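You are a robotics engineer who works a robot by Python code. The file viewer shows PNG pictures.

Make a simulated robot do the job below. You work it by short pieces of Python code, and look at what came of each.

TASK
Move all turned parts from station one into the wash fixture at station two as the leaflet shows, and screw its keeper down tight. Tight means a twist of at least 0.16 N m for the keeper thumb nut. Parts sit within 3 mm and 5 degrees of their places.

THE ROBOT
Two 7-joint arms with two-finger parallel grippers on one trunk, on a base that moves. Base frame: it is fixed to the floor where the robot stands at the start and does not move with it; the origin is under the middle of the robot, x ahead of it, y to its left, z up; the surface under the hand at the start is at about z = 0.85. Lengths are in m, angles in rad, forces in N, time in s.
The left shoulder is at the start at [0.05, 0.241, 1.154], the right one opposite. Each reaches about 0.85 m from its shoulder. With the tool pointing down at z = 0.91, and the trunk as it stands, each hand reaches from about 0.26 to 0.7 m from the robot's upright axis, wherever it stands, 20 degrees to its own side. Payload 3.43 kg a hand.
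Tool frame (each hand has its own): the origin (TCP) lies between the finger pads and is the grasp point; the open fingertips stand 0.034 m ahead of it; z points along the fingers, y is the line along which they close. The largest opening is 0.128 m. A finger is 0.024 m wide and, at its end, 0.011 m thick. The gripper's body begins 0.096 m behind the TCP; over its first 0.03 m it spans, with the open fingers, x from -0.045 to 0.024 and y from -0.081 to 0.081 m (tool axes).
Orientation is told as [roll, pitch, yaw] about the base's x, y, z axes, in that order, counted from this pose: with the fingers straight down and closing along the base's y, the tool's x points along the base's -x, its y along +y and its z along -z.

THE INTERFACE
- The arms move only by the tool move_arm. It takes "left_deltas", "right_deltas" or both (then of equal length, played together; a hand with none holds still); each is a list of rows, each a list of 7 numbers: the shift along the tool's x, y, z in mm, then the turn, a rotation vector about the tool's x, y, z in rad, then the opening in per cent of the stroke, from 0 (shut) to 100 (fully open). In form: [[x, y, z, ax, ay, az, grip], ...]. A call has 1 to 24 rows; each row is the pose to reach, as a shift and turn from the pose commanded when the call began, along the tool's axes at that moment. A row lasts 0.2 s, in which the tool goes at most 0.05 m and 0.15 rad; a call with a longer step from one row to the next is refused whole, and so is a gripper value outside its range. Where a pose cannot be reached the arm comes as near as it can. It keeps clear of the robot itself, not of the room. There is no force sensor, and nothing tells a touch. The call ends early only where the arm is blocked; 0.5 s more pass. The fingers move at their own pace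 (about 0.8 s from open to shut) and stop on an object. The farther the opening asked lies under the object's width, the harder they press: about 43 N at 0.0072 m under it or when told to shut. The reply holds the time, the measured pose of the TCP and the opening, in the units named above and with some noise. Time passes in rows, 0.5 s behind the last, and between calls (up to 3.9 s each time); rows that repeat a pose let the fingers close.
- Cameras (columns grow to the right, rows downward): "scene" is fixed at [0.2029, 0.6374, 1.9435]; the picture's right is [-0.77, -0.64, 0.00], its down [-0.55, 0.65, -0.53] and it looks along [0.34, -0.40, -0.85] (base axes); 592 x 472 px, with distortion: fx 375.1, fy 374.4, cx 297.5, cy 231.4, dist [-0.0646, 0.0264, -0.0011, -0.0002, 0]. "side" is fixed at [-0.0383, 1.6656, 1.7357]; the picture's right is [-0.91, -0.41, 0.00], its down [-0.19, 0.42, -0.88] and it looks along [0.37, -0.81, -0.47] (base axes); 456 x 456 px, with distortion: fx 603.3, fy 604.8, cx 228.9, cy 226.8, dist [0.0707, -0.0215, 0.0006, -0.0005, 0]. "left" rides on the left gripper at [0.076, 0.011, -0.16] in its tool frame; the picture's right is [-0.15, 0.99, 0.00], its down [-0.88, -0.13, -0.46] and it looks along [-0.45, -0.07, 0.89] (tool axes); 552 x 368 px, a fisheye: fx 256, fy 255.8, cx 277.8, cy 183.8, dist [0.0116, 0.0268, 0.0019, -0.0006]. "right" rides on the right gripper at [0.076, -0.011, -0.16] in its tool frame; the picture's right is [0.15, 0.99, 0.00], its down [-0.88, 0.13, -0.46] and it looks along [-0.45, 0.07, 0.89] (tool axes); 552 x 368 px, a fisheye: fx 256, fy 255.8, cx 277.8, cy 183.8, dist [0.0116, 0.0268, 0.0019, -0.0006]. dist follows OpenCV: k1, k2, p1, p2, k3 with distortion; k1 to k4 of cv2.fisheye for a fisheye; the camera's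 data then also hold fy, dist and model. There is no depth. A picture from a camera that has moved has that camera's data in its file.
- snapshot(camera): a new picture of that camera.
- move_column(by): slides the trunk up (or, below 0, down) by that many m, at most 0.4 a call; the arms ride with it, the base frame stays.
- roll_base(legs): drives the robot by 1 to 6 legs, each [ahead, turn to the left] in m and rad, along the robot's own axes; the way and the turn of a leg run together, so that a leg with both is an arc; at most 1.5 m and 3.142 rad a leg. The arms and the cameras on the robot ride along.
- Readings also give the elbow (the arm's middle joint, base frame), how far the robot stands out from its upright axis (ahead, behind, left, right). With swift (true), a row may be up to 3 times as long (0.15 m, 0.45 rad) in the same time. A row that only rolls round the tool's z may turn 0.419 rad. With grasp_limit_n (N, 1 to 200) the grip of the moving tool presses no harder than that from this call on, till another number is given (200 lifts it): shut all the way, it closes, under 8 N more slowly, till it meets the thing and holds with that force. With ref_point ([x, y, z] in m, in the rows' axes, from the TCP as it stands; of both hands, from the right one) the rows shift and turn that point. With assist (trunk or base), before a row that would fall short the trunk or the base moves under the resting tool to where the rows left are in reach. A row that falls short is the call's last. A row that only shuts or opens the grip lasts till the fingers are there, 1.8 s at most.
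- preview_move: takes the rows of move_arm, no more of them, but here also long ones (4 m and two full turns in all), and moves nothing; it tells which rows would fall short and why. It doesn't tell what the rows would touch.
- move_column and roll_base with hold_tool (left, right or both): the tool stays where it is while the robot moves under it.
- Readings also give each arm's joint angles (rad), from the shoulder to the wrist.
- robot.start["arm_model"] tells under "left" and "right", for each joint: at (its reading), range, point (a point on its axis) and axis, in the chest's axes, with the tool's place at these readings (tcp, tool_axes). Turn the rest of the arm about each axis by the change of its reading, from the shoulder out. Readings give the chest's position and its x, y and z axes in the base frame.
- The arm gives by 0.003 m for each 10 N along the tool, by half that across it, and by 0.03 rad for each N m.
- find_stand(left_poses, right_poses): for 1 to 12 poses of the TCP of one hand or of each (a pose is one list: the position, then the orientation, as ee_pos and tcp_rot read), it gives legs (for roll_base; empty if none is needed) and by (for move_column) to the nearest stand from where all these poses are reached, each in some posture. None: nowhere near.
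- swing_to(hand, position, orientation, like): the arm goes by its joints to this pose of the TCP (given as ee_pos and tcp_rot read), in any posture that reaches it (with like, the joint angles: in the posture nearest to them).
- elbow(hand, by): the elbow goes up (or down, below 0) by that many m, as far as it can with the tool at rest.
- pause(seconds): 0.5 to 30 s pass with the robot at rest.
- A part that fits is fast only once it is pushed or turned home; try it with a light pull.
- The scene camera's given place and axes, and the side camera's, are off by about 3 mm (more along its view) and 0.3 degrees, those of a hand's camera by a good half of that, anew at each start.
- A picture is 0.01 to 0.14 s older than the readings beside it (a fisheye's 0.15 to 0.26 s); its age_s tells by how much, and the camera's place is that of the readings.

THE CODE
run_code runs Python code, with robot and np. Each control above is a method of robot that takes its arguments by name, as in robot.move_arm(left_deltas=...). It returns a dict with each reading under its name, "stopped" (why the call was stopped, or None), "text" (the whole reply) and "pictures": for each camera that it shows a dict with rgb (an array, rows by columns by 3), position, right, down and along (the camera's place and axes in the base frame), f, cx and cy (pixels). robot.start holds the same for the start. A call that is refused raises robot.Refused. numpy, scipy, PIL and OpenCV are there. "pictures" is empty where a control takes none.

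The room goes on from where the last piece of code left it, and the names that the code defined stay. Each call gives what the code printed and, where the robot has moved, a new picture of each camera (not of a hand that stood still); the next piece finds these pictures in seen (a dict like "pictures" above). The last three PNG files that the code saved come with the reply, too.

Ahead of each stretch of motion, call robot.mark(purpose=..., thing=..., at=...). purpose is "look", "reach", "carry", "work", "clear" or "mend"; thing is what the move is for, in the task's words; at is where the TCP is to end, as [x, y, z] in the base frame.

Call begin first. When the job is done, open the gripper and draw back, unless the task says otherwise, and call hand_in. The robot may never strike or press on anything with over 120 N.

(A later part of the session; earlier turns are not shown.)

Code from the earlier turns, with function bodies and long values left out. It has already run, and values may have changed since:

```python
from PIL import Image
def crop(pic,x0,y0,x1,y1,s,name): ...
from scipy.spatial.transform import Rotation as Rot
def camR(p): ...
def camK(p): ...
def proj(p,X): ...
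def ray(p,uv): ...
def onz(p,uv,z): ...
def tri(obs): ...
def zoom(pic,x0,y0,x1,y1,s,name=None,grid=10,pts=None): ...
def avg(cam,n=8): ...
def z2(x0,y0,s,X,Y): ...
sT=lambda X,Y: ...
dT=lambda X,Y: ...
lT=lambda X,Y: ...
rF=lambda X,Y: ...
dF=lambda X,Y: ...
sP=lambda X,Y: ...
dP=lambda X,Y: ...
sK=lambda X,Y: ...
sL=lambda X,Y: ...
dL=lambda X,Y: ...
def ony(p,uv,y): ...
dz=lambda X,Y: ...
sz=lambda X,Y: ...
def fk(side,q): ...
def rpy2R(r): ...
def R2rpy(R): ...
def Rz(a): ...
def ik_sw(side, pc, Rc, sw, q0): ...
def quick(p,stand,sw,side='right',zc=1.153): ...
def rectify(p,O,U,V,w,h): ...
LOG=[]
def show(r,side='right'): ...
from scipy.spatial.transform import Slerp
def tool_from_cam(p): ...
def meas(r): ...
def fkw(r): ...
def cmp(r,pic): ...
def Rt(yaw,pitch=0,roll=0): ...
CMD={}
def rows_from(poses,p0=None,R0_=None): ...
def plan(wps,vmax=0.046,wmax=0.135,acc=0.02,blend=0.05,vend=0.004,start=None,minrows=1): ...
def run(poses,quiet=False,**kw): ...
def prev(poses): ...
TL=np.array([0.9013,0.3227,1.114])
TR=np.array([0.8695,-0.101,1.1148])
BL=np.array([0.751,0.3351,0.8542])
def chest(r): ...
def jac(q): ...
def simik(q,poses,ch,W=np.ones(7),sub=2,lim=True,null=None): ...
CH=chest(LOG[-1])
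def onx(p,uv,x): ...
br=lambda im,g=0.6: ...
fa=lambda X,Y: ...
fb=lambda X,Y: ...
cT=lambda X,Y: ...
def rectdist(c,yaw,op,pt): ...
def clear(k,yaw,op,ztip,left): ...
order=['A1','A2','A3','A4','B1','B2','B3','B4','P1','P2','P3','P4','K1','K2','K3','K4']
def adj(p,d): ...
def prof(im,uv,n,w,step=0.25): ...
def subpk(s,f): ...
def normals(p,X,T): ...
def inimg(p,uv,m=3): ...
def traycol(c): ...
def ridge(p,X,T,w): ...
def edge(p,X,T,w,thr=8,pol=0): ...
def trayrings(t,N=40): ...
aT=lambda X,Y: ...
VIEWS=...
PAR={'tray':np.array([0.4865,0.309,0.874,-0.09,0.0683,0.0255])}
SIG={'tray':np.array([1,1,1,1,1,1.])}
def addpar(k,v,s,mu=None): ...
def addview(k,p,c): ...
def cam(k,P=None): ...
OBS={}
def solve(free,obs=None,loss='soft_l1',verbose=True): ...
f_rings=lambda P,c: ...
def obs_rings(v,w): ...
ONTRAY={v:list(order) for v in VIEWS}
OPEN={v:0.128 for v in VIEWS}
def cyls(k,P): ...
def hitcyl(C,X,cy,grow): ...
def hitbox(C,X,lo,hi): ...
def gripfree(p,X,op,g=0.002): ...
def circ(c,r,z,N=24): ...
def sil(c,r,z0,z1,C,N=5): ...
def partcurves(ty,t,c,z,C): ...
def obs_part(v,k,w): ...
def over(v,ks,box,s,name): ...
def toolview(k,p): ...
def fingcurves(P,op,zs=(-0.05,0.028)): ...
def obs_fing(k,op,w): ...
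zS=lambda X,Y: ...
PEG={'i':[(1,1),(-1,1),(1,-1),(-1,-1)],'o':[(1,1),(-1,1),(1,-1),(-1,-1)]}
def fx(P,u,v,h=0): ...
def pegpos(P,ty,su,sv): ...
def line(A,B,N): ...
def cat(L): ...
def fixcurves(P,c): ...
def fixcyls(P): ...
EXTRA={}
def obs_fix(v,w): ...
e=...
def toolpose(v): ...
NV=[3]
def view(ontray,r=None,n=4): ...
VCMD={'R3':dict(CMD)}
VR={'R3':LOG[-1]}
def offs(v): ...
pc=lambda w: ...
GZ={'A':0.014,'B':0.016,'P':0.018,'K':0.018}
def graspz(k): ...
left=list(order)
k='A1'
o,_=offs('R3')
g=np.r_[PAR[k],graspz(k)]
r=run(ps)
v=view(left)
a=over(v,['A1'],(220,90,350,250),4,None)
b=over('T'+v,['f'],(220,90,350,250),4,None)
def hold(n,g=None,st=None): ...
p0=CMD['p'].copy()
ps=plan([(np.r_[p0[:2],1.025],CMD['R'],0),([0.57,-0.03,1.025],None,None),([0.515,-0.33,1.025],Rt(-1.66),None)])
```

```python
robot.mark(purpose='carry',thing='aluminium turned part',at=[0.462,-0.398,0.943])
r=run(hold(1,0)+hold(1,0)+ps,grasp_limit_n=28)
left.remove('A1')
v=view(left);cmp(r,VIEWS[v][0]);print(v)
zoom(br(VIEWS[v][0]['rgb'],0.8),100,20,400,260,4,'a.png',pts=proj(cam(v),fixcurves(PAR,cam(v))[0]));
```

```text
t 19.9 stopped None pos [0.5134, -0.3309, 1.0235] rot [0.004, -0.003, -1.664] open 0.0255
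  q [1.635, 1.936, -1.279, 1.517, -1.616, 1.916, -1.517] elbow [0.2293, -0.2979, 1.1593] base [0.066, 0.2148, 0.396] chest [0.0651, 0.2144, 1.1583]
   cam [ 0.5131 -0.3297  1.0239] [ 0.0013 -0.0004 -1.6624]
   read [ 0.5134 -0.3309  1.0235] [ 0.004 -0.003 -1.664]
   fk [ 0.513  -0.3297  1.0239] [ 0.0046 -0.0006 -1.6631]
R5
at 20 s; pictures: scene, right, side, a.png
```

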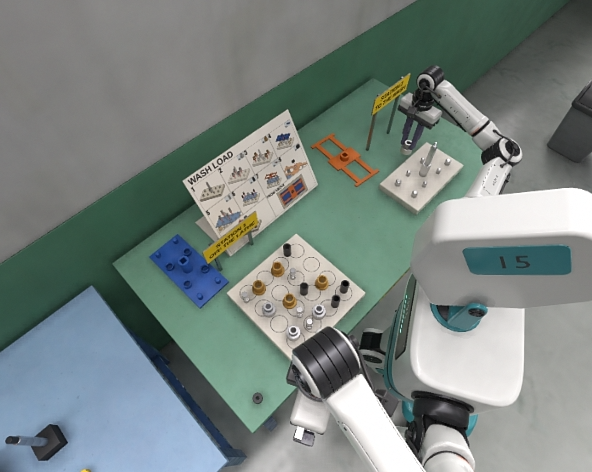

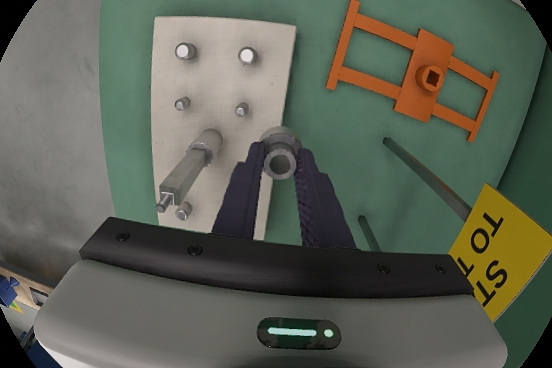

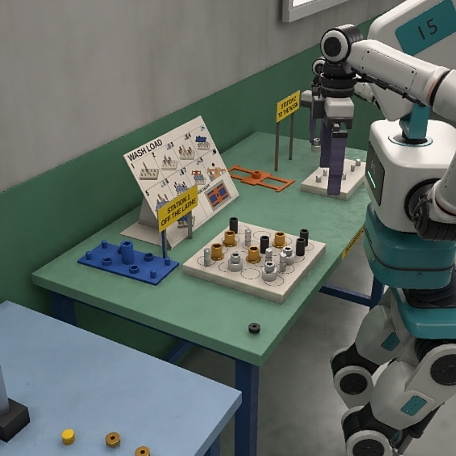

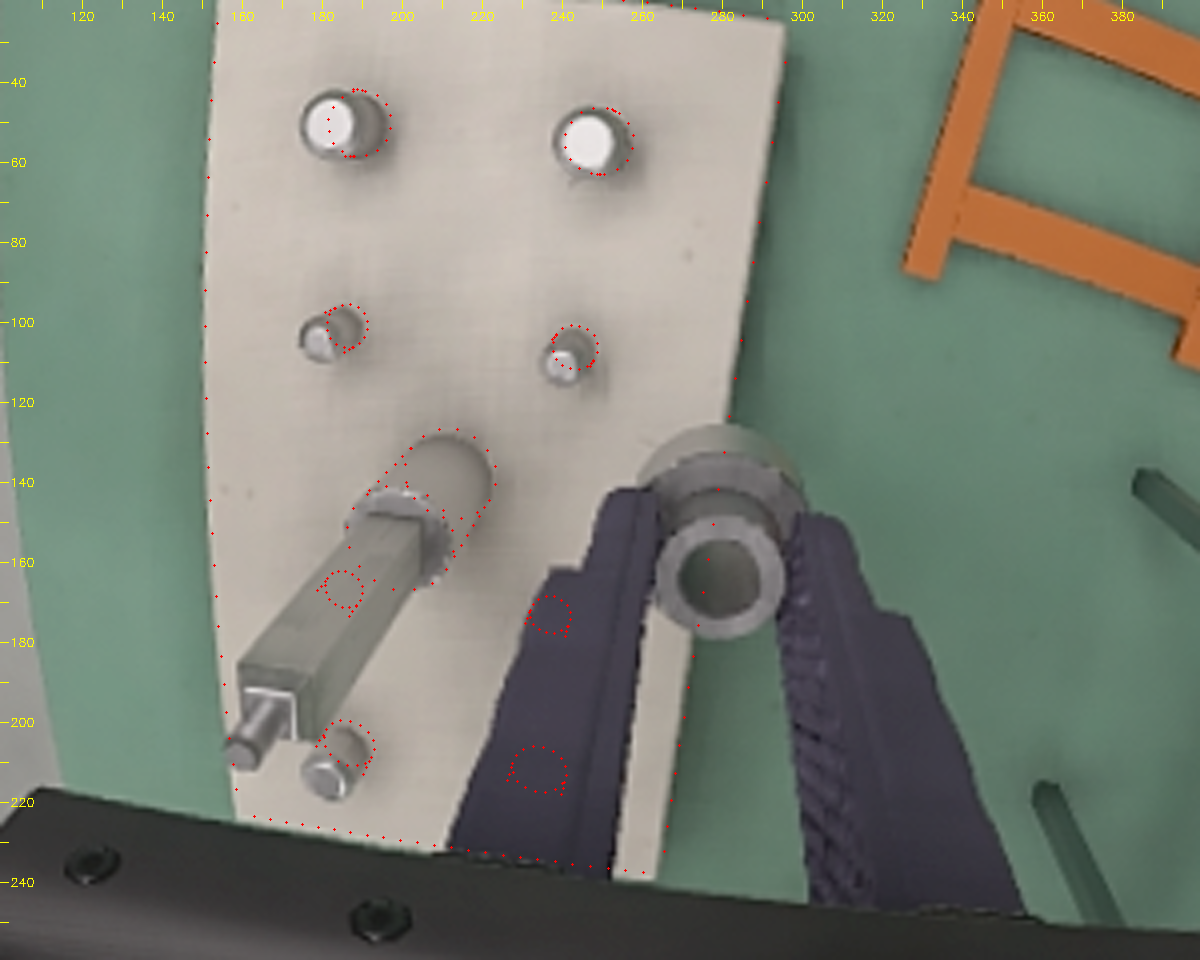

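```python
addpar('pt',[0.0205,0.0045,0.0072,0.003],[0.003,0.002,0.002,0.002]) # peg top height, top radii in/out, chamfer height
def fixcurves(P,c):
    d=P['fd'];C=c['position'];z=P['fix'][2];pt=P['pt'];cs=[fx(P,su*d[0],sv*d[1]) for su,sv in[(1,1),(-1,1),(-1,-1),(1,-1)]]
    L=[line(cs[i],cs[(i+1)%4],24) for i in range(4)]
    for ty,r,rt in(('i',d[5],pt[1]),('o',d[6],pt[2])):
        for su,sv in PEG[ty]:
            q=pegpos(P,ty,su,sv);L+=[circ(q,r,z,16),sil(q,r,z,z+d[7],C,3),circ(q,rt,z+pt[0],12),circ(q,r,z+d[7],12)]
    q=fx(P,0,0);L+=[circ(q,d[8],z,16),sil(q,d[8],z,z+d[9],C,6),circ(q,d[8],z+d[9],16)]
    return cat(L)
def heldcyl(v,ty):
    p,R=tool_from_cam(VIEWS[v][0]);t=PAR['t'+ty];zt=p[2]-0.034+GZ[ty]
    return [(p,t[0],zt-t[2],zt)]+([(p,t[3],zt-t[2],zt-t[2]+t[4])] if ty in'AB' else [])
def obs_fix(v,w):
    c=cam(v);X,T=fixcurves(PAR,c);m,n,ok=edge(c,X,T,w,thr=5)
    for cy in fixcyls(PAR): ok&=~hitcyl(c['position'],X,cy,-0.0004)
    z=PAR['fix'][2]
    for cy in [(fx(PAR,0,0),0.012,z+0.058,z+0.16)]+EXTRA.get(v,[]): ok&=~hitcyl(c['position'],X,cy,0.0015)
    if VIEWS[v][1]=='right': ok&=gripfree(c,X,OPEN[v])
    OBS['fix'+v]=(v,['fix','fd','pt'],fixcurves,np.where(ok)[0],m[ok],n[ok],0.8)
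EXTRA['R5']=heldcyl('R5','A');OBS.pop('fixR0')
S2=avg('scene');addview('S2',S2,'scene')
SIG['fix'][2]=0.005;PAR['fd'][7]=0.017
ALL=lambda:[k for k in PAR if k not in('side',) and not k.startswith('h_')]
for w in(2,1.5,1.2):
    for vv in('R0','R5','S2'):obs_fix(vv,w if vv!='S2' else min(w,1.5))
    for k in order:
        for vv in('R1','R3','R4'):obs_part(vv,k,1.2)
    e=solve(ALL(),verbose=0)
for k in['right','fing','tray','fix','fd','pt','tA','tB','tP','tK','vR3','vR4','vR5']:print(k,(PAR[k]*1000).round(2))
print({k:x for k,x in e.items() if k[0] in'fr'})
def heldcurves(ty,t,h,C):
    # h: top centre x,y,z (tool frame), tilt about x, y
    Rh=Rot.from_rotvec([h[3],h[4],0]).as_matrix()@np.diag([1,-1,-1.]);top=h[:3]
    Cl=Rh.T@(C-top)+[0,0,t[2]];X,T=partcurves(ty,t,np.zeros(2),0,Cl)
    X2,T2=circ([0,0],t[3] if ty in'AB' else t[0],0,48);X=np.vstack([X,X2]);T=np.vstack([T,T2])
    return (X-[0,0,t[2]])@Rh.T+top,T@Rh.T,X,Cl
def inhand(v,ty,ztop,show_=None):
    tv='T'+v;toolview(tv,VIEWS[v][0]);hk='h_'+v;addpar(hk,[0,0,ztop,0,0],[0.002,0.002,0.0005,0.015,0.03])
    fn=lambda P,c:heldcurves(ty,P['t'+ty],P[hk],c['position']);t=PAR['t'+ty]
    for w in(2.5,1.5,1.2):
        c=cam(tv);X,T,Xl,Cl=fn(PAR,c);m,n,ok=edge(c,X,T,w,thr=3)
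        for cy in [(np.zeros(2),t[0],0,t[2])]+([(np.zeros(2),t[3],0,t[4])] if ty in'AB' else []): ok&=~hitcyl(Cl,Xl,cy,-0.0003)
        hh=OPEN[v]/2+PAR['fing'][0]-0.0022
        for s in(-1,1):
            ys=sorted([s*hh,s*(hh+0.014)]);ok&=~hitbox(c['position'],X,[-0.013,ys[0],-0.1],[0.013,ys[1],0.036])
        OBS['held'+v]=(tv,[hk,'t'+ty],fn,np.where(ok)[0],m[ok],n[ok],0.6);e=solve([hk],verbose=0)
    h=PAR[hk];ax=Rot.from_rotvec([h[3],h[4],0]).apply([0,0,1.]);bot=h[:3]+ax*t[2]
    img=over(tv,['held'],(235,105,325,195),5,None);OBS.pop('held'+v)
    print('in hand',(h*1000).round(2),'bottom',(bot*1000).round(2),e)
    return bot,ax,img
bot,ax,img=inhand('R5','A',toolpose('R4')[0][2]-PAR['tray'][2]-PAR['tA'][2])
a=over('R5',['fix'],(140,20,310,230),4,'a.png');Image.fromarray(img).save('b.png')
print(offs('R5'))
```

```text
right [-0.95  0.01  0.51 -2.98 -2.08  0.76]
fing [ 0.73 11.84 33.74]
tray [488.72 307.06 879.66 -88.    68.02  25.32]
fix [ 429.48 -350.34  879.02  -91.1 ]
fd [ 84.48 149.13  36.05  44.68 106.98   7.04   9.98  18.59  14.97  57.47]
pt [21.48  4.05  6.67  3.  ]
tA [12.51  7.94 41.88 19.63 24.53]
tB [14.57 11.11 35.3  21.4   0.73]
tP [ 8.11  0.   50.63  8.    0.  ]
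tK [12.33  9.01 45.34 11.    0.  ]
vR3 [ 0.13 -0.59 -0.07 -0.7   0.16  2.32]
vR4 [-0.24  0.09  0.44 -0.59 -1.29 -0.88]
vR5 [ 0.58 -0.48 -0.06  0.77  0.83 -0.02]
{'ringsR3': (343, 0.11), 'ringsR0': (193, 0.09), 'ringsR1': (346, 0.11), 'ringsL0': (334, 0.1), 'ringsL1': (191, 0.1), 'ringsS0': (341, 0.1), 'fT0': (59, 0.15), 'fT1': (61, 0.15), 'fT3': (63, 0.11), 'ringsR4': (290, 0.08), 'fTR4': (54, 0.26), 'fixR0': (285, 0.19), 'fixR5': (236, 0.15), 'fixS2': (329, 0.16)}
in hand [ 0.31 -0.01 20.36 -3.41  5.95] bottom [ 0.56  0.14 62.24] {'heldR5': (66, 0.2)}
(array([-0.0012,  0.0009, -0.0013]), array([ 0.0002, -0.0019, -0.002 ]))
at 20 s; pictures: a.png, b.png
```

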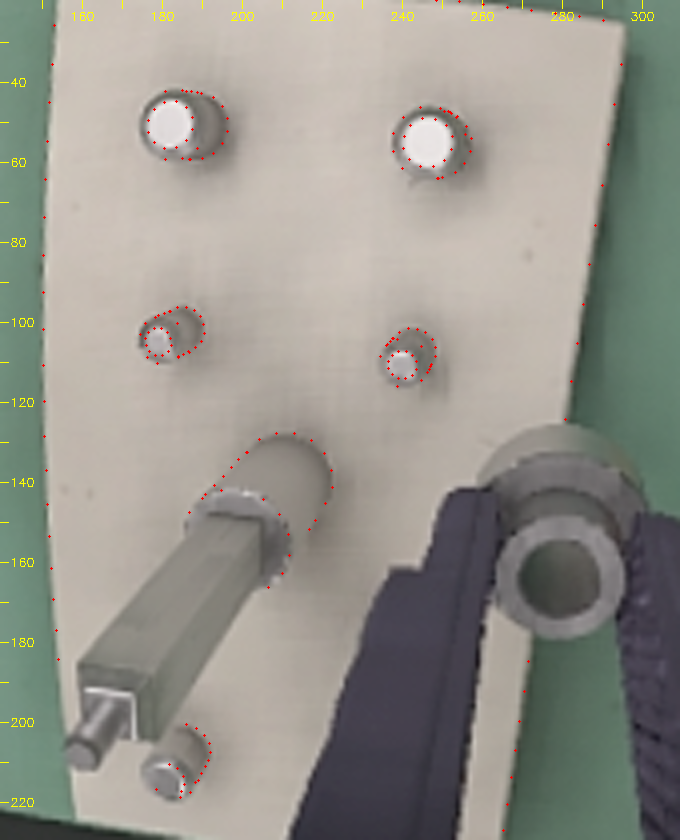

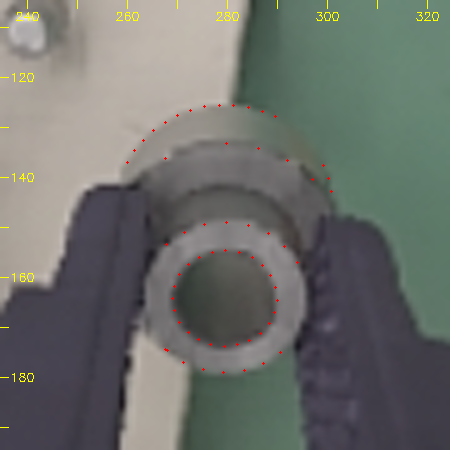

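```python
def tcp_for(tgt,bot,R): return np.array(tgt)-R@bot
Rp=Rt(-1.66);tg=pegpos(PAR,'i',1,-1);o,_=offs('R5')
seat=tcp_for(tg,bot,Rp)-o;print(tg,seat)
ps=plan([(seat+[0,0,0.055],Rp,None),(seat+[0,0,0.028],None,None)],blend=0.03)
r=run(ps)
v=view(left);EXTRA[v]=heldcyl(v,'A')
def locfix(v):
    for w in(2.5,1.5,1.2):
        obs_fix(v,w);e=solve(['v'+v],verbose=0)
    return e
print(locfix(v));p,R=toolpose(v);print('bottom - peg',(p+R@bot-tg)*1000,offs(v));cmp(r,VIEWS[v][0])
over(v,['fix'],(140,0,400,250),4,'a.png');
```

```text
[ 0.4613 -0.3981  0.879 ] [ 0.4623 -0.3996  0.9425]
t 21.3 stopped None pos [0.4605, -0.4008, 0.9695] rot [0.0, -0.001, -1.662] open 0.0255
  q [1.393, 2.117, -1.361, 1.429, -1.487, 1.641, -1.763] elbow [0.1816, -0.2966, 1.1822] base [0.0661, 0.2148, 0.396] chest [0.0654, 0.2124, 1.1531]
{'fixR6': (199, 0.29)}
bottom - peg [-1.8191 -1.4602 28.7003] (array([-0.0028, -0.0005, -0.0006]), array([-0.0005,  0.0037,  0.0001]))
   cam [ 0.461  -0.3992  0.9685] [-0.0024  0.0003 -1.6589]
   read [ 0.4605 -0.4008  0.9695] [ 0.    -0.001 -1.662]
   fk [ 0.4598 -0.402   0.9689] [-0.0007  0.001  -1.6619]
at 21 s; pictures: scene, right, side, a.png
```

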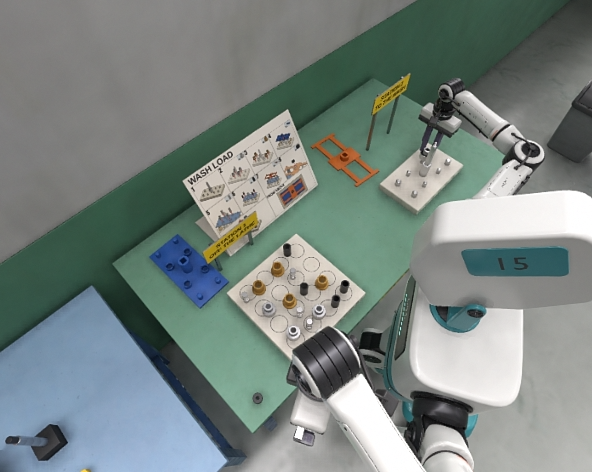

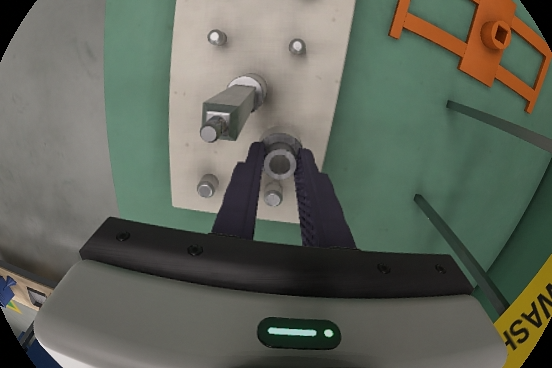

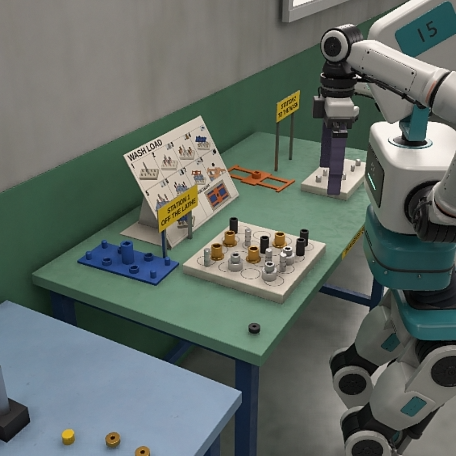

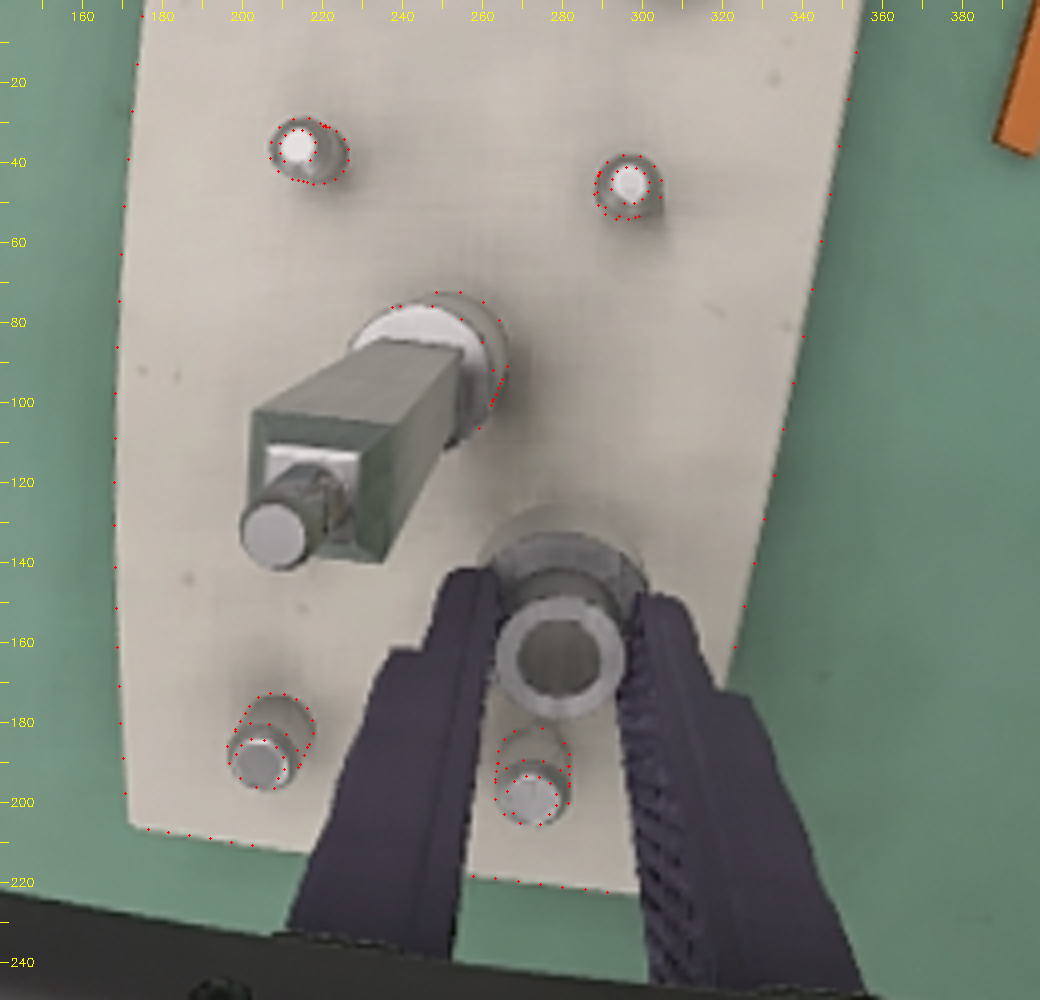

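```python
v6=v
v=view(left);EXTRA[v]=heldcyl(v,'A');print(locfix(v))
print(VIEWS[v6][0]['position'],VIEWS[v][0]['position'],VIEWS[v][0]['age_s'])
for w in(1.5,1.2):
    for vv in('R5',v6,v):obs_fix(vv,w)
    e=solve(ALL(),verbose=0)
for k in['right','fing','tray','fix','fd','pt','vR5','v'+v6,'v'+v]:print(k,(PAR[k]*1000).round(2))
print({k:x for k,x in e.items() if k[:3]=='fix'})
bot,ax,img=inhand(v,'A',toolpose('R4')[0][2]-PAR['tray'][2]-PAR['tA'][2])
tg=pegpos(PAR,'i',1,-1)
for vv in(v6,v):
    p,R=toolpose(vv);print('bottom - peg',(p+R@bot-tg)*1000,offs(vv))
```

```text
{'fixR7': (201, 0.29)}
[ 0.4571 -0.3226  1.1286] [ 0.4571 -0.3226  1.1286] 0.203
right [-1.09  0.02  0.69 -3.12 -1.41  0.29]
fing [ 0.66 11.83 33.69]
tray [488.74 307.26 879.76 -87.21  67.98  25.31]
fix [ 430.44 -350.06  878.04  -88.58]
fd [ 84.15 149.11  35.99  44.93 106.98   6.97  10.06  19.35  14.97  57.8 ]
pt [21.54  3.85  6.96  3.  ]
vR5 [ 1.04 -1.18  0.66  1.58  2.06 -0.16]
vR6 [-0.42  0.61 -0.42 -0.56 -0.63  0.24]
vR7 [-0.42  0.61 -0.42 -0.56 -0.64  0.26]
{'fixR0': (285, 0.22), 'fixR5': (242, 0.19), 'fixS2': (329, 0.15), 'fixR6': (199, 0.19), 'fixR7': (199, 0.18)}
in hand [ 0.35 -0.12 20.45 -2.25  9.01] bottom [ 0.73 -0.03 62.3 ] {'heldR7': (66, 0.28)}
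bottom - peg [-1.9569 -0.9302 28.9077] (array([-0.0018, -0.0001, -0.0013]), array([-0.    ,  0.0028,  0.0006]))
bottom - peg [-1.958  -0.9312 28.9029] (array([-0.0018, -0.0001, -0.0013]), array([-0.    ,  0.0028,  0.0006]))
at 21 s; pictures: none, as the robot has not moved
```

```python
def seat_move(err,gap,push=0.0004,vmax=0.01):
    p0=CMD['p'];q=p0-np.r_[err[:2],0]
    return plan([(q-[0,0,gap],None,None),(q-[0,0,err[2]+push],None,None)],vmax=vmax,blend=0.002,vend=0.002)
p,R=toolpose(v);err=p+R@bot-tg
ps=seat_move(err,0.003);print(len(ps))
r=run(ps)
v=view(left);EXTRA[v]=heldcyl(v,'A');print(locfix(v))
bot2,ax,img=inhand(v,'A',bot[2]-PAR['tA'][2])
p,R=toolpose(v);print('bottom - peg',(p+R@bot2-tg)*1000,offs(v));cmp(r,VIEWS[v][0])
```

```text
4
t 22.5 stopped None pos [0.4626, -0.3989, 0.9418] rot [-0.002, -0.001, -1.662] open 0.0255
  q [1.4, 2.11, -1.447, 1.438, -1.482, 1.56, -1.756] elbow [0.1803, -0.2986, 1.1827] base [0.066, 0.2148, 0.396] chest [0.0651, 0.2129, 1.1532]
{'fixR8': (156, 0.21)}
in hand [ 0.11 -0.09 20.18 -0.94 17.81] bottom [ 0.86 -0.05 62.03] {'heldR8': (71, 0.25)}
bottom - peg [0.6486 0.5935 1.1943] (array([-0.0012,  0.0004,  0.    ]), array([0.0007, 0.0017, 0.0003]))
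   cam [ 0.4633 -0.3982  0.9423] [-0.0016  0.0006 -1.6588]
   read [ 0.4626 -0.3989  0.9418] [-0.002 -0.001 -1.662]
   fk [ 0.4631 -0.4003  0.9424] [-0.0004 -0.001  -1.6606]
at 23 s; pictures: scene, right, side
```

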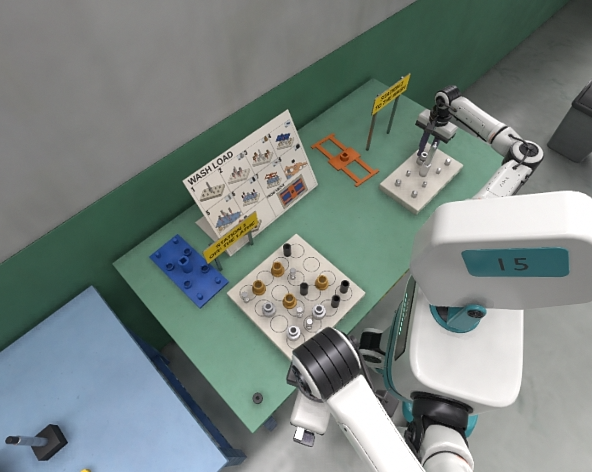

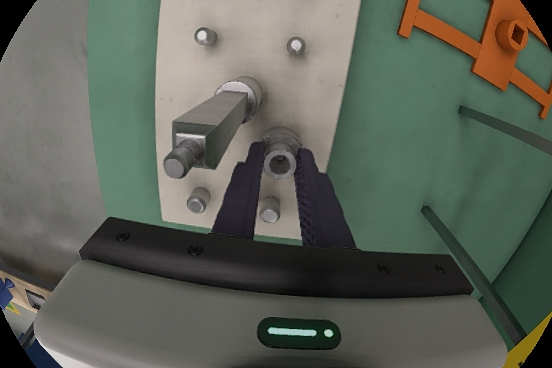

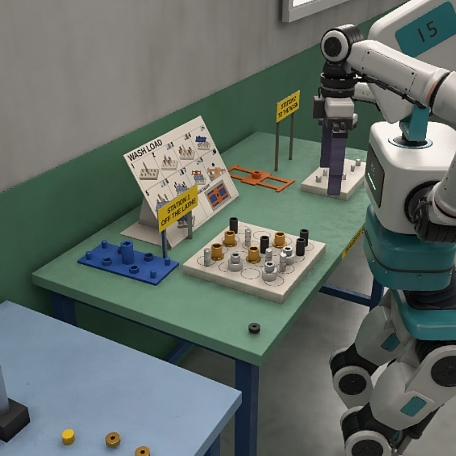

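```python
PLACED={}   # name -> (xy, z0)
def cylpts(c,r,z0,z1):
    a=np.arange(12)*np.pi/6;return np.array([[c[0]+r*np.cos(t),c[1]+r*np.sin(t),z] for z in np.linspace(z0,z1,max(2,int((z1-z0)/0.008)+1)) for t in a])
def boxpts(A,U,V,n=15): return np.array([np.array(A)+s*np.array(U)+t*np.array(V) for s in np.linspace(0,1,n) for t in np.linspace(0,1,n)])
STATIC={'sign1':boxpts([0.7186,0.222,0.86],[0.015,0.202,0],[0,0,0.16]),'sign2':boxpts([0.645,-0.54,0.86],[0.018,0.23,0],[0,0,0.28]),'leaflet':boxpts(TL,TR-TL,BL-TL,25)}
def obstacles(skip=()):
    O=dict(STATIC);z=PAR['fix'][2];q=fx(PAR,0,0)
    O['post']=np.vstack([cylpts(q,0.015,z,z+0.058),cylpts(q,0.0115,z+0.058,z+0.14),cylpts(q,0.004,z+0.14,z+0.16)])
    for k in left: O[k]=np.vstack([cylpts(*c) for c in cyls(k,PAR)])
    for k,(c,z0) in PLACED.items():
        t=PAR['t'+k[0]];O[k]=np.vstack([cylpts(c,t[0],z0,z0+t[2])]+([cylpts(c,t[3],z0,z0+t[4])] if k[0] in'AB' else []))
    return {k:x for k,x in O.items() if k not in skip}
def dbox(X,lo,hi): return np.linalg.norm(np.maximum(0,np.maximum(np.array(lo)-X,X-np.array(hi))),axis=1).min()
def check(ps,op,held=None,skip=(),st=None,n=3):
    O=obstacles(skip);st=st or (CMD['p'],CMD['R'],CMD['g']);out={};prevp=st
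    for pose in ps:
        sl=Slerp([0,1],Rot.from_matrix([prevp[1],pose[1]]))
        for s in(0.5,1):
            p=prevp[0]*(1-s)+pose[0]*s;R=sl(s).as_matrix()
            for k,X in O.items():
                if np.linalg.norm(X[:,:2]-p[:2],axis=1).min()>0.2: continue
                Xt=(X-p)@R;Xa=Xt.copy();Xa[:,1]=np.abs(Xa[:,1]);h=op/2
                d={'finger':min(dbox(Xa,[-.012,h,-.01],[.012,h+.0115,.036]),dbox(Xa,[-.012,h,-.096],[.012,h+.018,-.007])),
                   'body':min(dbox(Xt,[-.045,-.081,-.25],[.024,.081,-.096]),dbox(Xt,[0,-.04,-.2],[.1,.02,-.135]))}
                if held:
                    t=PAR['t'+held];zt=0.034-GZ[held];rr=np.hypot(Xt[:,0],Xt[:,1])-max(t[0],t[3])
                    d['part']=np.hypot(np.maximum(rr,0),np.maximum(0,np.maximum(zt-Xt[:,2],Xt[:,2]-zt-t[2]))).min()
                for a,b in d.items(): out[(a,k)]=min(out.get((a,k),1),b)
        prevp=pose
    L=sorted(out.items(),key=lambda x:x[1])[:n];print('clear:',[(a,round(b*1000)) for a,b in L]);return L[0][1] if L else 1
OT=np.array([0.0003,-0.0008,0.0]);OF=np.array([-0.0015,0.0003,-0.0005])
def opw(ty): return 2*PAR['t'+ty][0]+0.015
ZC=[1.02]
def path_to_pick(k,yaw,via,st=None,zlift=None):
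    st=st or (CMD['p'],CMD['R'],CMD['g']);g=np.r_[PAR[k],graspz(k)]-OT;op=pc(opw(k[0]));zc=ZC[0]
    w=[(np.r_[st[0][:2],zlift or zc],st[1],st[2])]+[(np.r_[x[:2],x[2] if len(x)>2 else zc],None,st[2]) for x in via]+[(np.array([0.56,-0.04,zc]),None,op),(np.r_[g[:2],1.01],Rt(yaw),op),(g,None,op)]
    return plan(w,start=st,blend=0.045)
def path_to_place(tgt,yaw,via,botz,hover,st=None):
    st=st or (CMD['p'],CMD['R'],0);Rp=Rt(yaw);s=np.array(tgt)+[0,0,botz+hover]-OF;zc=ZC[0]
    w=[(np.r_[st[0][:2],max(zc,1.022)],st[1],0),(np.array([0.56,-0.04,zc]),None,0)]+[(np.r_[x[:2],x[2] if len(x)>2 else zc],None,0) for x in via]+[(np.r_[s[:2],max(zc-0.01,s[2]+0.02)],Rp,0),(s,None,0)]
    return plan(w,start=st,blend=0.045)
PLACED['A1']=(tg[:2],tg[2])
st=(CMD['p'],CMD['R'],pc(opw('A')))
ps=path_to_pick('A2',0.7,[(0.515,-0.37)],st);print(len(ps));check(ps,opw('A'),skip=['A1','A2'],st=st)
ps2=path_to_place(pegpos(PAR,'i',-1,-1),-1.66,[(0.40,-0.27),(0.365,-0.35)],0.062,0.028,st=ps[-1]);print(len(ps2));check(ps2,0.025,'A',skip=['A2'],st=ps[-1])
prev(ps+ps2);print(simik(LOG[-1]['right_joint angles'],ps+ps2,CH)[::3].round(2))
```

```text
24
clear: [(('finger', 'post'), 19), (('body', 'post'), 19), (('finger', 'B2'), 30)]
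24
clear: [(('finger', 'post'), 12), (('part', 'post'), 22), (('part', 'B3'), 26)]
48 rows; every row is in reach
[[ 1.39  2.11 -1.4   1.43 -1.48  1.6  -1.75  0.  ]
 [ 1.31  1.96 -1.12  1.39 -1.51  1.8  -1.81  0.  ]
 [ 1.34  1.88 -1.08  1.75 -1.45  1.82 -1.75  0.  ]
 [ 1.35  1.61 -1.01  1.93 -1.44  1.88 -1.68  0.  ]
 [ 1.39  1.23 -1.01  2.   -1.46  1.95 -1.64  0.  ]
 [ 1.44  0.82 -1.08  1.92 -1.52  1.97 -1.7   0.  ]
 [ 1.5   0.41 -1.18  1.65 -1.61  1.94 -1.95  0.  ]
 [ 1.5   0.12 -1.27  1.34 -1.71  1.83 -2.26  0.  ]
 [ 1.47  0.12 -1.29  1.35 -1.73  1.8  -2.26  0.  ]
 [ 1.53  0.31 -1.19  1.54 -1.62  1.94 -2.04  0.  ]
 [ 1.46  0.71 -1.09  1.86 -1.53  1.98 -1.76  0.  ]
 [ 1.4   1.13 -1.01  1.99 -1.47  1.97 -1.67  0.  ]
 [ 1.33  1.54 -0.98  2.   -1.43  1.89 -1.68  0.  ]
 [ 1.34  2.03 -1.06  2.1  -1.33  1.78 -1.67  0.  ]
 [ 1.4   2.37 -1.19  1.99 -1.35  1.76 -1.76  0.  ]
 [ 1.39  2.34 -1.3   1.63 -1.43  1.7  -1.77  0.  ]]
at 23 s; pictures: scene, side
```

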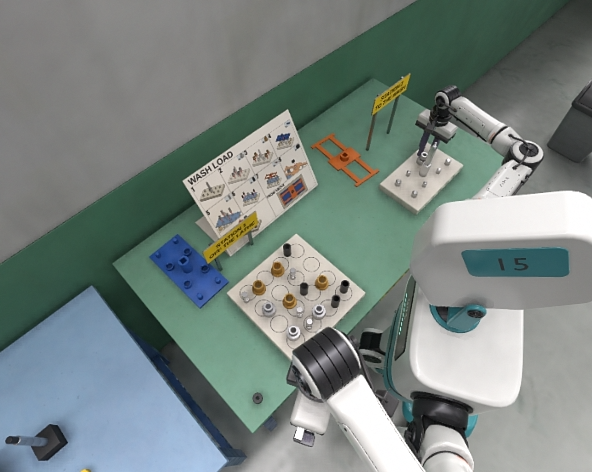

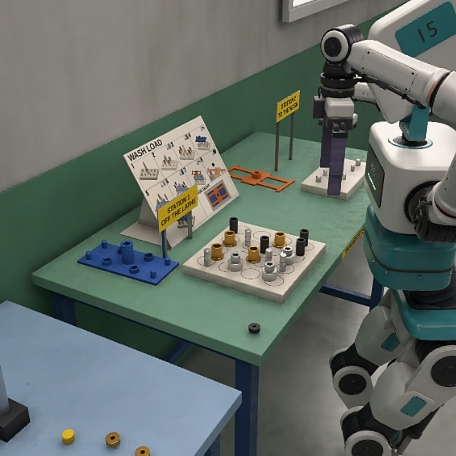

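```python
def fit24(f):
    for vm,ac in[(0.046,0.02),(0.049,0.022),(0.0495,0.028),(0.0495,0.036)]:
        ps=f(vm,ac)
        if len(ps)<=24:break
    return ps
def path_to_pick(k,yaw,via,st=None,zlift=None,xm=0.53):
    st=st or (CMD['p'],CMD['R'],CMD['g']);g=np.r_[PAR[k],graspz(k)]-OT;op=pc(opw(k[0]));zc=ZC[0]
    w=[(np.r_[st[0][:2],zlift or zc],st[1],st[2])]+[(np.r_[x[:2],x[2] if len(x)>2 else zc],None,st[2]) for x in via]+[(np.array([xm,-0.04,zc]),None,op),(np.r_[g[:2],1.02],Rt(yaw),op),(g,None,op)]
    return fit24(lambda vm,ac:plan(w,start=st,blend=0.04,vmax=vm,acc=ac))
def path_to_place(tgt,yaw,via,botz,hover,st=None,xm=0.53):
    st=st or (CMD['p'],CMD['R'],0);Rp=Rt(yaw);s=np.array(tgt)+[0,0,botz+hover]-OF;zc=ZC[0]
    w=[(np.r_[st[0][:2],max(zc,1.025)],st[1],0),(np.array([xm,-0.04,zc]),None,0)]+[(np.r_[x[:2],x[2] if len(x)>2 else zc],None,0) for x in via]+[(np.r_[s[:2],max(zc-0.01,s[2]+0.02)],Rp,0),(s,None,0)]
    return fit24(lambda vm,ac:plan(w,start=st,blend=0.045,vmax=vm,acc=ac))
NAME={'A':'aluminium turned part','B':'brass bush','P':'steel pin','K':'black sleeve'}
ST={}
def fl(x): return [float(a) for a in x]
def release_and_pick(k,yaw,via,prevk,op_rel=None,**kw):
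    op=op_rel or opw(prevk[0]);st=(CMD['p'],CMD['R'],pc(op))
    ps=path_to_pick(k,yaw,via,st,**kw);d=check(ps,max(op,opw(k[0])),skip=[prevk,k],st=st);assert d>0.005 and len(ps)<=24,(d,len(ps))
    pr=robot.preview_move(right_deltas=rows_from(ps))['text'];assert 'every row' in pr,pr
    robot.mark(purpose='clear',thing=NAME.get(prevk[0],prevk),at=fl(CMD['p']))
    run(hold(1,pc(op)),quiet=True)
    robot.mark(purpose='reach',thing=NAME[k[0]],at=fl(ps[-1][0]))
    r=run(ps);return at_pick(k)
def at_pick(k):
    v=view(left)
    for w in(2.5,1.5):
        obs_rings(v,w);e=solve(['v'+v],verbose=0)
    old=PAR[k].copy()
    for w in(2,1.2):
        obs_part(v,k,w);e.update(solve([k],obs=[k+v] ,verbose=0) if k+v in OBS else {})
    p,R=toolpose(v);top=np.r_[PAR[k],PAR['tray'][2]+PAR['t'+k[0]][2]];d=R.T@(top-p)
    print(v,e,'moved',((PAR[k]-old)*1000).round(1),'top in tool',(d*1000).round(1),'offs',(offs(v)[0]*1000).round(1))
    ST.update(k=k,d=d,v=v);return v
v=release_and_pick('A2',0.7,[(0.515,-0.37)],'A1')
```

```text
clear: [(('finger', 'post'), 19), (('body', 'post'), 19), (('finger', 'B2'), 30)]
t 28.5 stopped None pos [0.511, 0.401, 0.9397] rot [0.001, 0.001, 0.701] open 0.0407
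  q [1.597, 0.157, -1.529, 1.37, -1.553, 1.62, -2.238] elbow [0.5018, 0.1032, 1.1603] base [0.066, 0.2148, 0.396] chest [0.0653, 0.2126, 1.1528]
R9 {'ringsR9': (247, 0.08), 'A2R9': (71, 0.46)} moved [-0.1  0.2] top in tool [-0.5 -1.  22.5] offs [-0.8 -0.2  2.5]
at 28 s; pictures: scene, right, side
```

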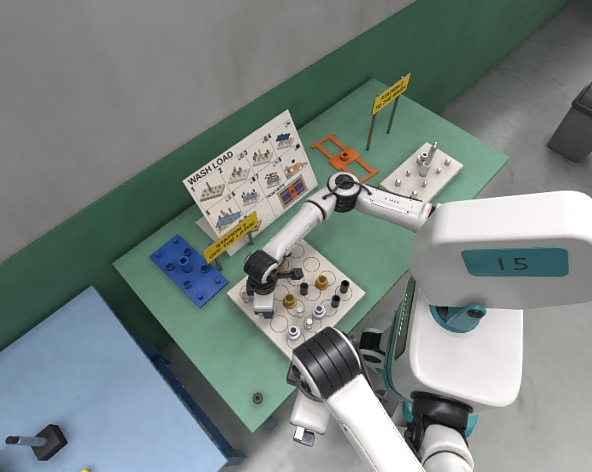

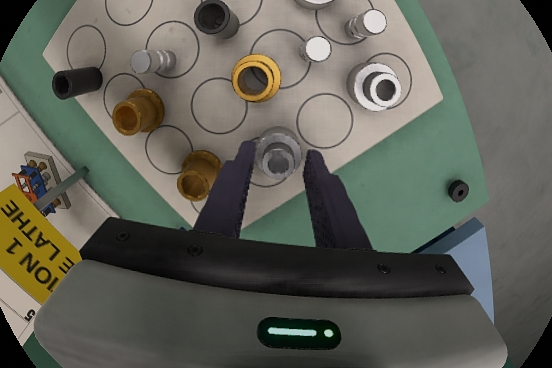

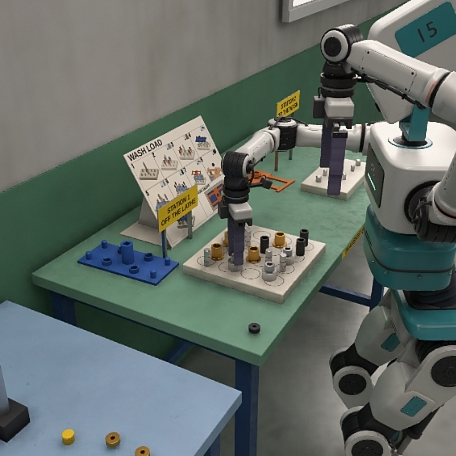

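```python
cmp(LOG[-1],VIEWS[v][0]);print(CMD['p'],VIEWS[v][0]['age_s'])
v2=at_pick('A2');cmp(LOG[-1],VIEWS[v2][0]);print(VIEWS[v2][0]['age_s'])
over(v2,['A2','rings'],(200,60,400,250),4,'a.png');
```

```text
cam [0.5105 0.4026 0.9402] [0.0021 0.0013 0.7021]
   read [0.511  0.401  0.9397] [0.001 0.001 0.701]
   fk [0.5094 0.4007 0.941 ] [0.0018 0.0007 0.7025]
[0.5113 0.4029 0.9416] 0.184
R10 {'ringsR10': (253, 0.08), 'A2R10': (72, 0.47)} moved [0. 0.] top in tool [-0.5 -0.9 22.5] offs [-0.8 -0.2  2.5]
   cam [0.5105 0.4026 0.9402] [0.0021 0.0013 0.7021]
   read [0.511  0.401  0.9397] [0.001 0.001 0.701]
   fk [0.5094 0.4007 0.941 ] [0.0018 0.0007 0.7025]
0.184
at 28 s; pictures: a.png
```

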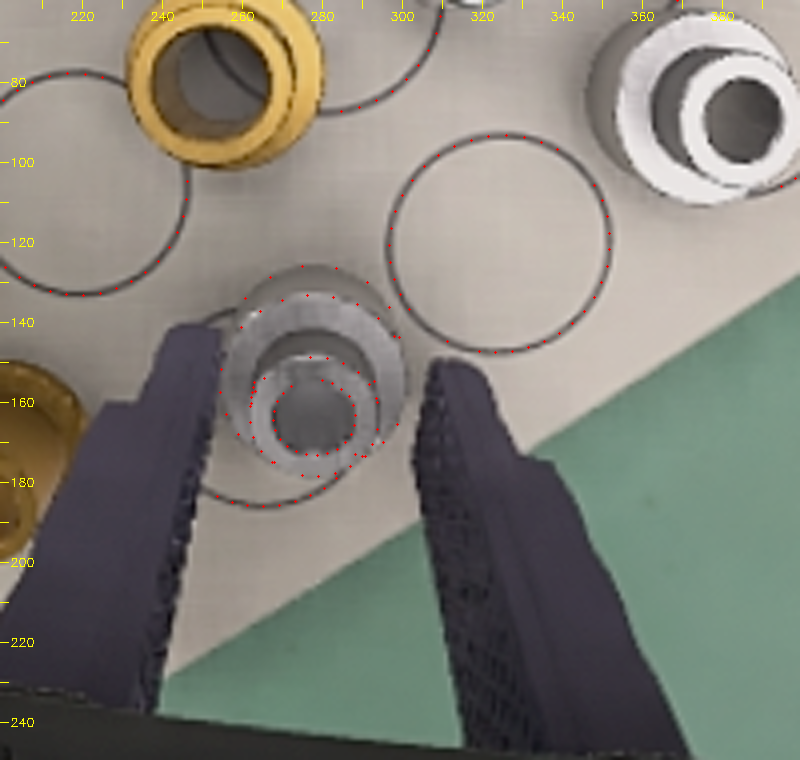

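```python
for o in list(OBS):
    if OBS[o][0] in('R7','R10'):OBS.pop(o)
for vv in('R3','R4','R5','R6','R8','R9'): SIG['v'+vv]=np.array([0.0025]*3+[0.003]*3)
def tail(ps,d=0.001):
    p,R,g=ps[-1];u=ps[-2][0]-p;n=np.linalg.norm(u)
    return ps[:-1]+[(p+u/n*min(d,0.3*n),R,g),ps[-1]]
def fit24(f):
    for vm,ac in[(0.046,0.02),(0.049,0.022),(0.0495,0.028),(0.0495,0.036),(0.0495,0.05)]:
        ps=f(vm,ac)
        if len(ps)<=23:break
    return tail(ps)
def zread(v): r=VR[v];return np.mean([tool_from_cam(VIEWS[v][0])[0][2],meas(r)[0][2],fkw(r)[0][2]])
HOV=0.029
def grasp_and_carry(tgt,yaw,via,dz=0.0,loc=None,hov=None,**kw):
    k=ST['k'];ty=k[0];d=ST['d'];sh=CMD['R']@np.array([d[0] if abs(d[0])>0.0012 else 0,d[1] if abs(d[1])>0.0008 else 0,0])+[0,0,dz]
    st=(CMD['p']+sh,CMD['R'],0);zt=zread(ST['v'])+dz-PAR['tray'][2]-PAR['t'+ty][2];botz=zt+PAR['t'+ty][2]
    ps=path_to_place(tgt,yaw,via,botz,hov or HOV,st=st,**kw);dd=check(ps,2*PAR['t'+ty][0],ty,skip=[k],st=st);assert dd>0.004 and len(ps)<=24,(dd,len(ps))
    pr=robot.preview_move(right_deltas=rows_from(ps))['text'];assert 'every row' in pr,pr
    robot.mark(purpose='carry',thing=NAME[ty],at=fl(np.array(tgt)+[0,0,botz]))
    r=run(([(st[0],st[1],CMD['g'])] if np.linalg.norm(sh)>0 else [])+[st],quiet=True,grasp_limit_n=28)
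    print('closed at',r['right_opening']);assert abs(r['right_opening']-2*PAR['t'+ty][0])<0.004
    left.remove(k);r=run(ps);ST.update(zt=zt,tgt=np.array(tgt));return at_place(loc)
def placedcyls():
    L=[]
    for k,(c,z0) in PLACED.items():
        t=PAR['t'+k[0]];L+=[(c,t[0]+0.001,z0,z0+t[2])]+([(c,t[3]+0.001,z0,z0+t[4])] if k[0] in'AB' else [])
    return L
def at_place(loc=None):
    ty=ST['k'][0];v=view(left);EXTRA[v]=heldcyl(v,ty)+placedcyls();e=(loc or locfix)(v)
    bot,ax,img=inhand(v,ty,ST['zt']);p,R=toolpose(v);err=p+R@bot-ST['tgt']
    print(v,e,'bottom - target',(err*1000).round(1),'tilt',(R@ax)[:2].round(3),'offs',(offs(v)[0]*1000).round(1),'z view-read',round((p[2]-zread(v))*1000,1))
    ST.update(err=err,v=v,bot=bot,img=img);return v
v=grasp_and_carry(pegpos(PAR,'i',-1,-1),-1.66,[(0.39,-0.26),(0.358,-0.35)],dz=0.001)
def glob(verbose=True):
    e=solve(ALL(),verbose=0)
    if verbose:
        for k in['right','tray','fix','fd','pt']:print(k,(PAR[k]*1000).round(2))
glob();tg=pegpos(PAR,'i',-1,-1);ST['tgt']=tg;v=at_place()
a=over(v,['fix'],(160,0,420,250),3,'a.png')
```

```text
clear: [(('finger', 'post'), 13), (('part', 'post'), 22), (('part', 'B3'), 26)]
closed at 0.0255
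t 34.8 stopped None pos [0.3902, -0.3942, 0.969] rot [-0.001, 0.0, -1.66] open 0.0254
  q [1.395, 2.34, -1.401, 1.628, -1.447, 1.606, -1.791] elbow [0.1115, -0.2823, 1.1913] base [0.066, 0.2148, 0.396] chest [0.0653, 0.2133, 1.1537]
in hand [ 0.99 -0.48 20.02 -5.25 -3.96] bottom [ 0.82 -0.26 61.87] {'heldR11': (70, 0.27)}
R11 {'fixR11': (169, 0.2)} bottom - target [ 0.6 -0.7 28.7] tilt [ 0.005 -0.004] offs [-0.6 -1.3 -0.5] z view-read -0.3
right [-1.18  0.15  0.75 -2.51 -1.04 -0.31]
tray [488.8  307.68 878.77 -87.31  68.04  25.33]
fix [ 430.56 -349.86  877.82  -87.21]
fd [ 84.25 149.23  36.    44.99 107.08   6.95  10.04  19.57  14.99  57.79]
pt [21.65  3.87  6.95  3.  ]
in hand [ 0.93 -0.48 20.02 -6.76 -4.29] bottom [ 0.75 -0.2  61.84] {'heldR12': (67, 0.29)}
R12 {'fixR12': (170, 0.2)} bottom - target [ 0.7 -0.7 29.1] tilt [ 0.006 -0.004] offs [-0.5 -1.1 -0.4] z view-read -0.2
at 35 s; pictures: scene, right, side, a.png
```

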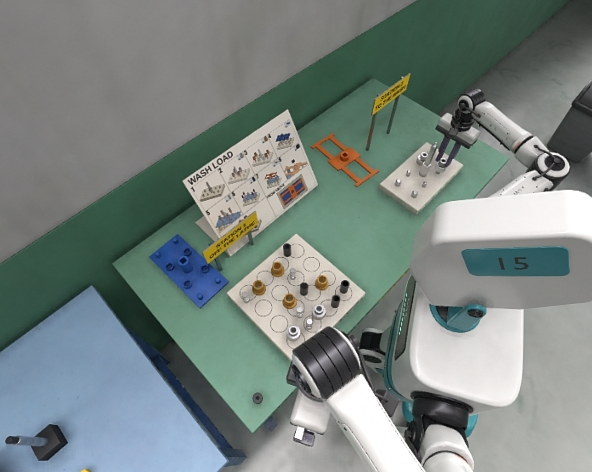

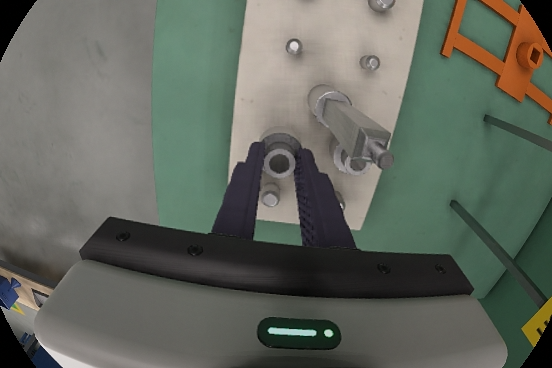

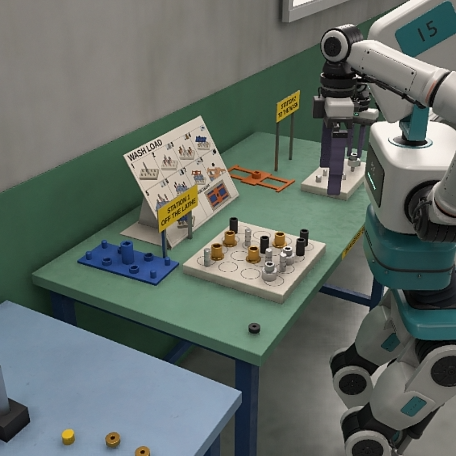

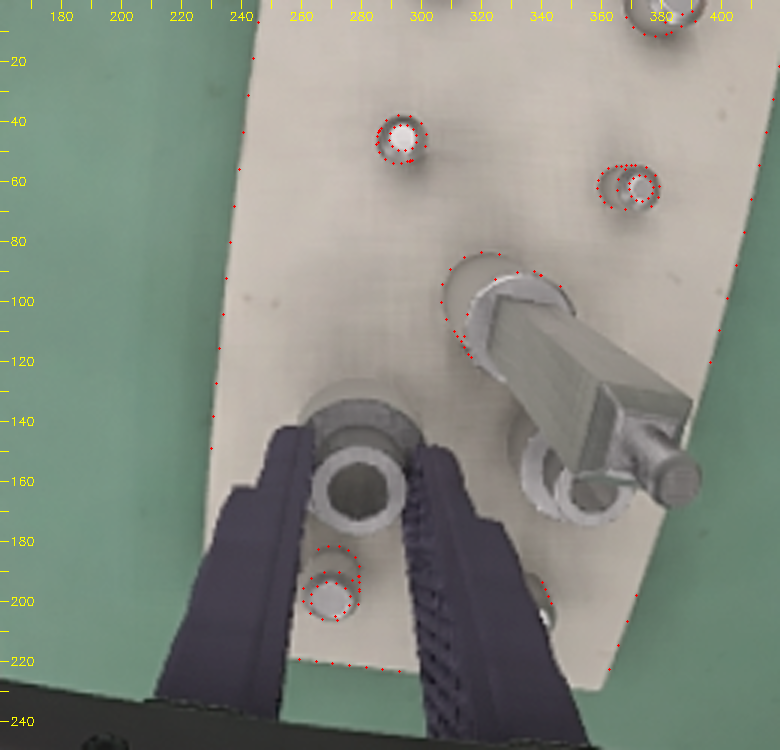

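```python
def seat(loc=None,push=0.0,gap=0.004):
    ps=seat_move(ST['err'],gap,push=push);ps=tail(ps);r=run(ps,quiet=True);assert not r['stopped']
    zt=ST['bot'][2]-PAR['t'+ST['k'][0]][2];ST['zt']=zt;v=at_place(loc);e=ST['err']
    assert np.linalg.norm(e[:2])<0.0025 and abs(e[2])<0.0025,e
    PLACED[ST['k']]=(ST['tgt'][:2].copy(),ST['tgt'][2]);return v
v=seat()
a5=lambda X,Y:z2(140,20,4,X,Y);a6=lambda X,Y:z2(140,0,4,X,Y);a11=lambda X,Y:z2(160,0,3,X,Y)
print('stud',tri([(cam('R5'),a5(82,752)),(cam('R6'),a6(274,535)),(cam('R12'),a11(678,484))]))
print('sq corner',tri([(cam('R5'),a5(79,663)),(cam('R6'),a6(253,410)),(cam('R12'),a11(608,385))]))
print('sq corner2',tri([(cam('R5'),a5(159,669)),(cam('R6'),a6(396,425)),(cam('R12'),a11(692,402))]))
print('top corner',tri([(cam('R5'),a5(84,687)),(cam('R6'),a6(268,446)),(cam('R12'),a11(624,413))]))
print(fx(PAR,0,0))
```

```text
in hand [ 0.77 -0.42 20.26 -4.51 -3.87] bottom [ 0.61 -0.23 62.08] {'heldR13': (69, 0.22)}
R13 {'fixR13': (158, 0.2)} bottom - target [-0.2  1.1  5.8] tilt [ 0.01  -0.007] offs [-1.   0.3  5.6] z view-read -0.9
Traceback (most recent call last):
  File "code33", line 7, in <module>
    v=seat()
  File "code33", line 5, in seat
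    assert np.linalg.norm(e[:2])<0.0025 and abs(e[2])<0.0025,e
           ^^^^^^^^^^^^^^^^^^^^^^^^^^^^^^^^^^^^^^^^^^^^^^^^^
AssertionError: [-0.0002  0.0011  0.0058]
at 36 s; pictures: scene, right, side
```

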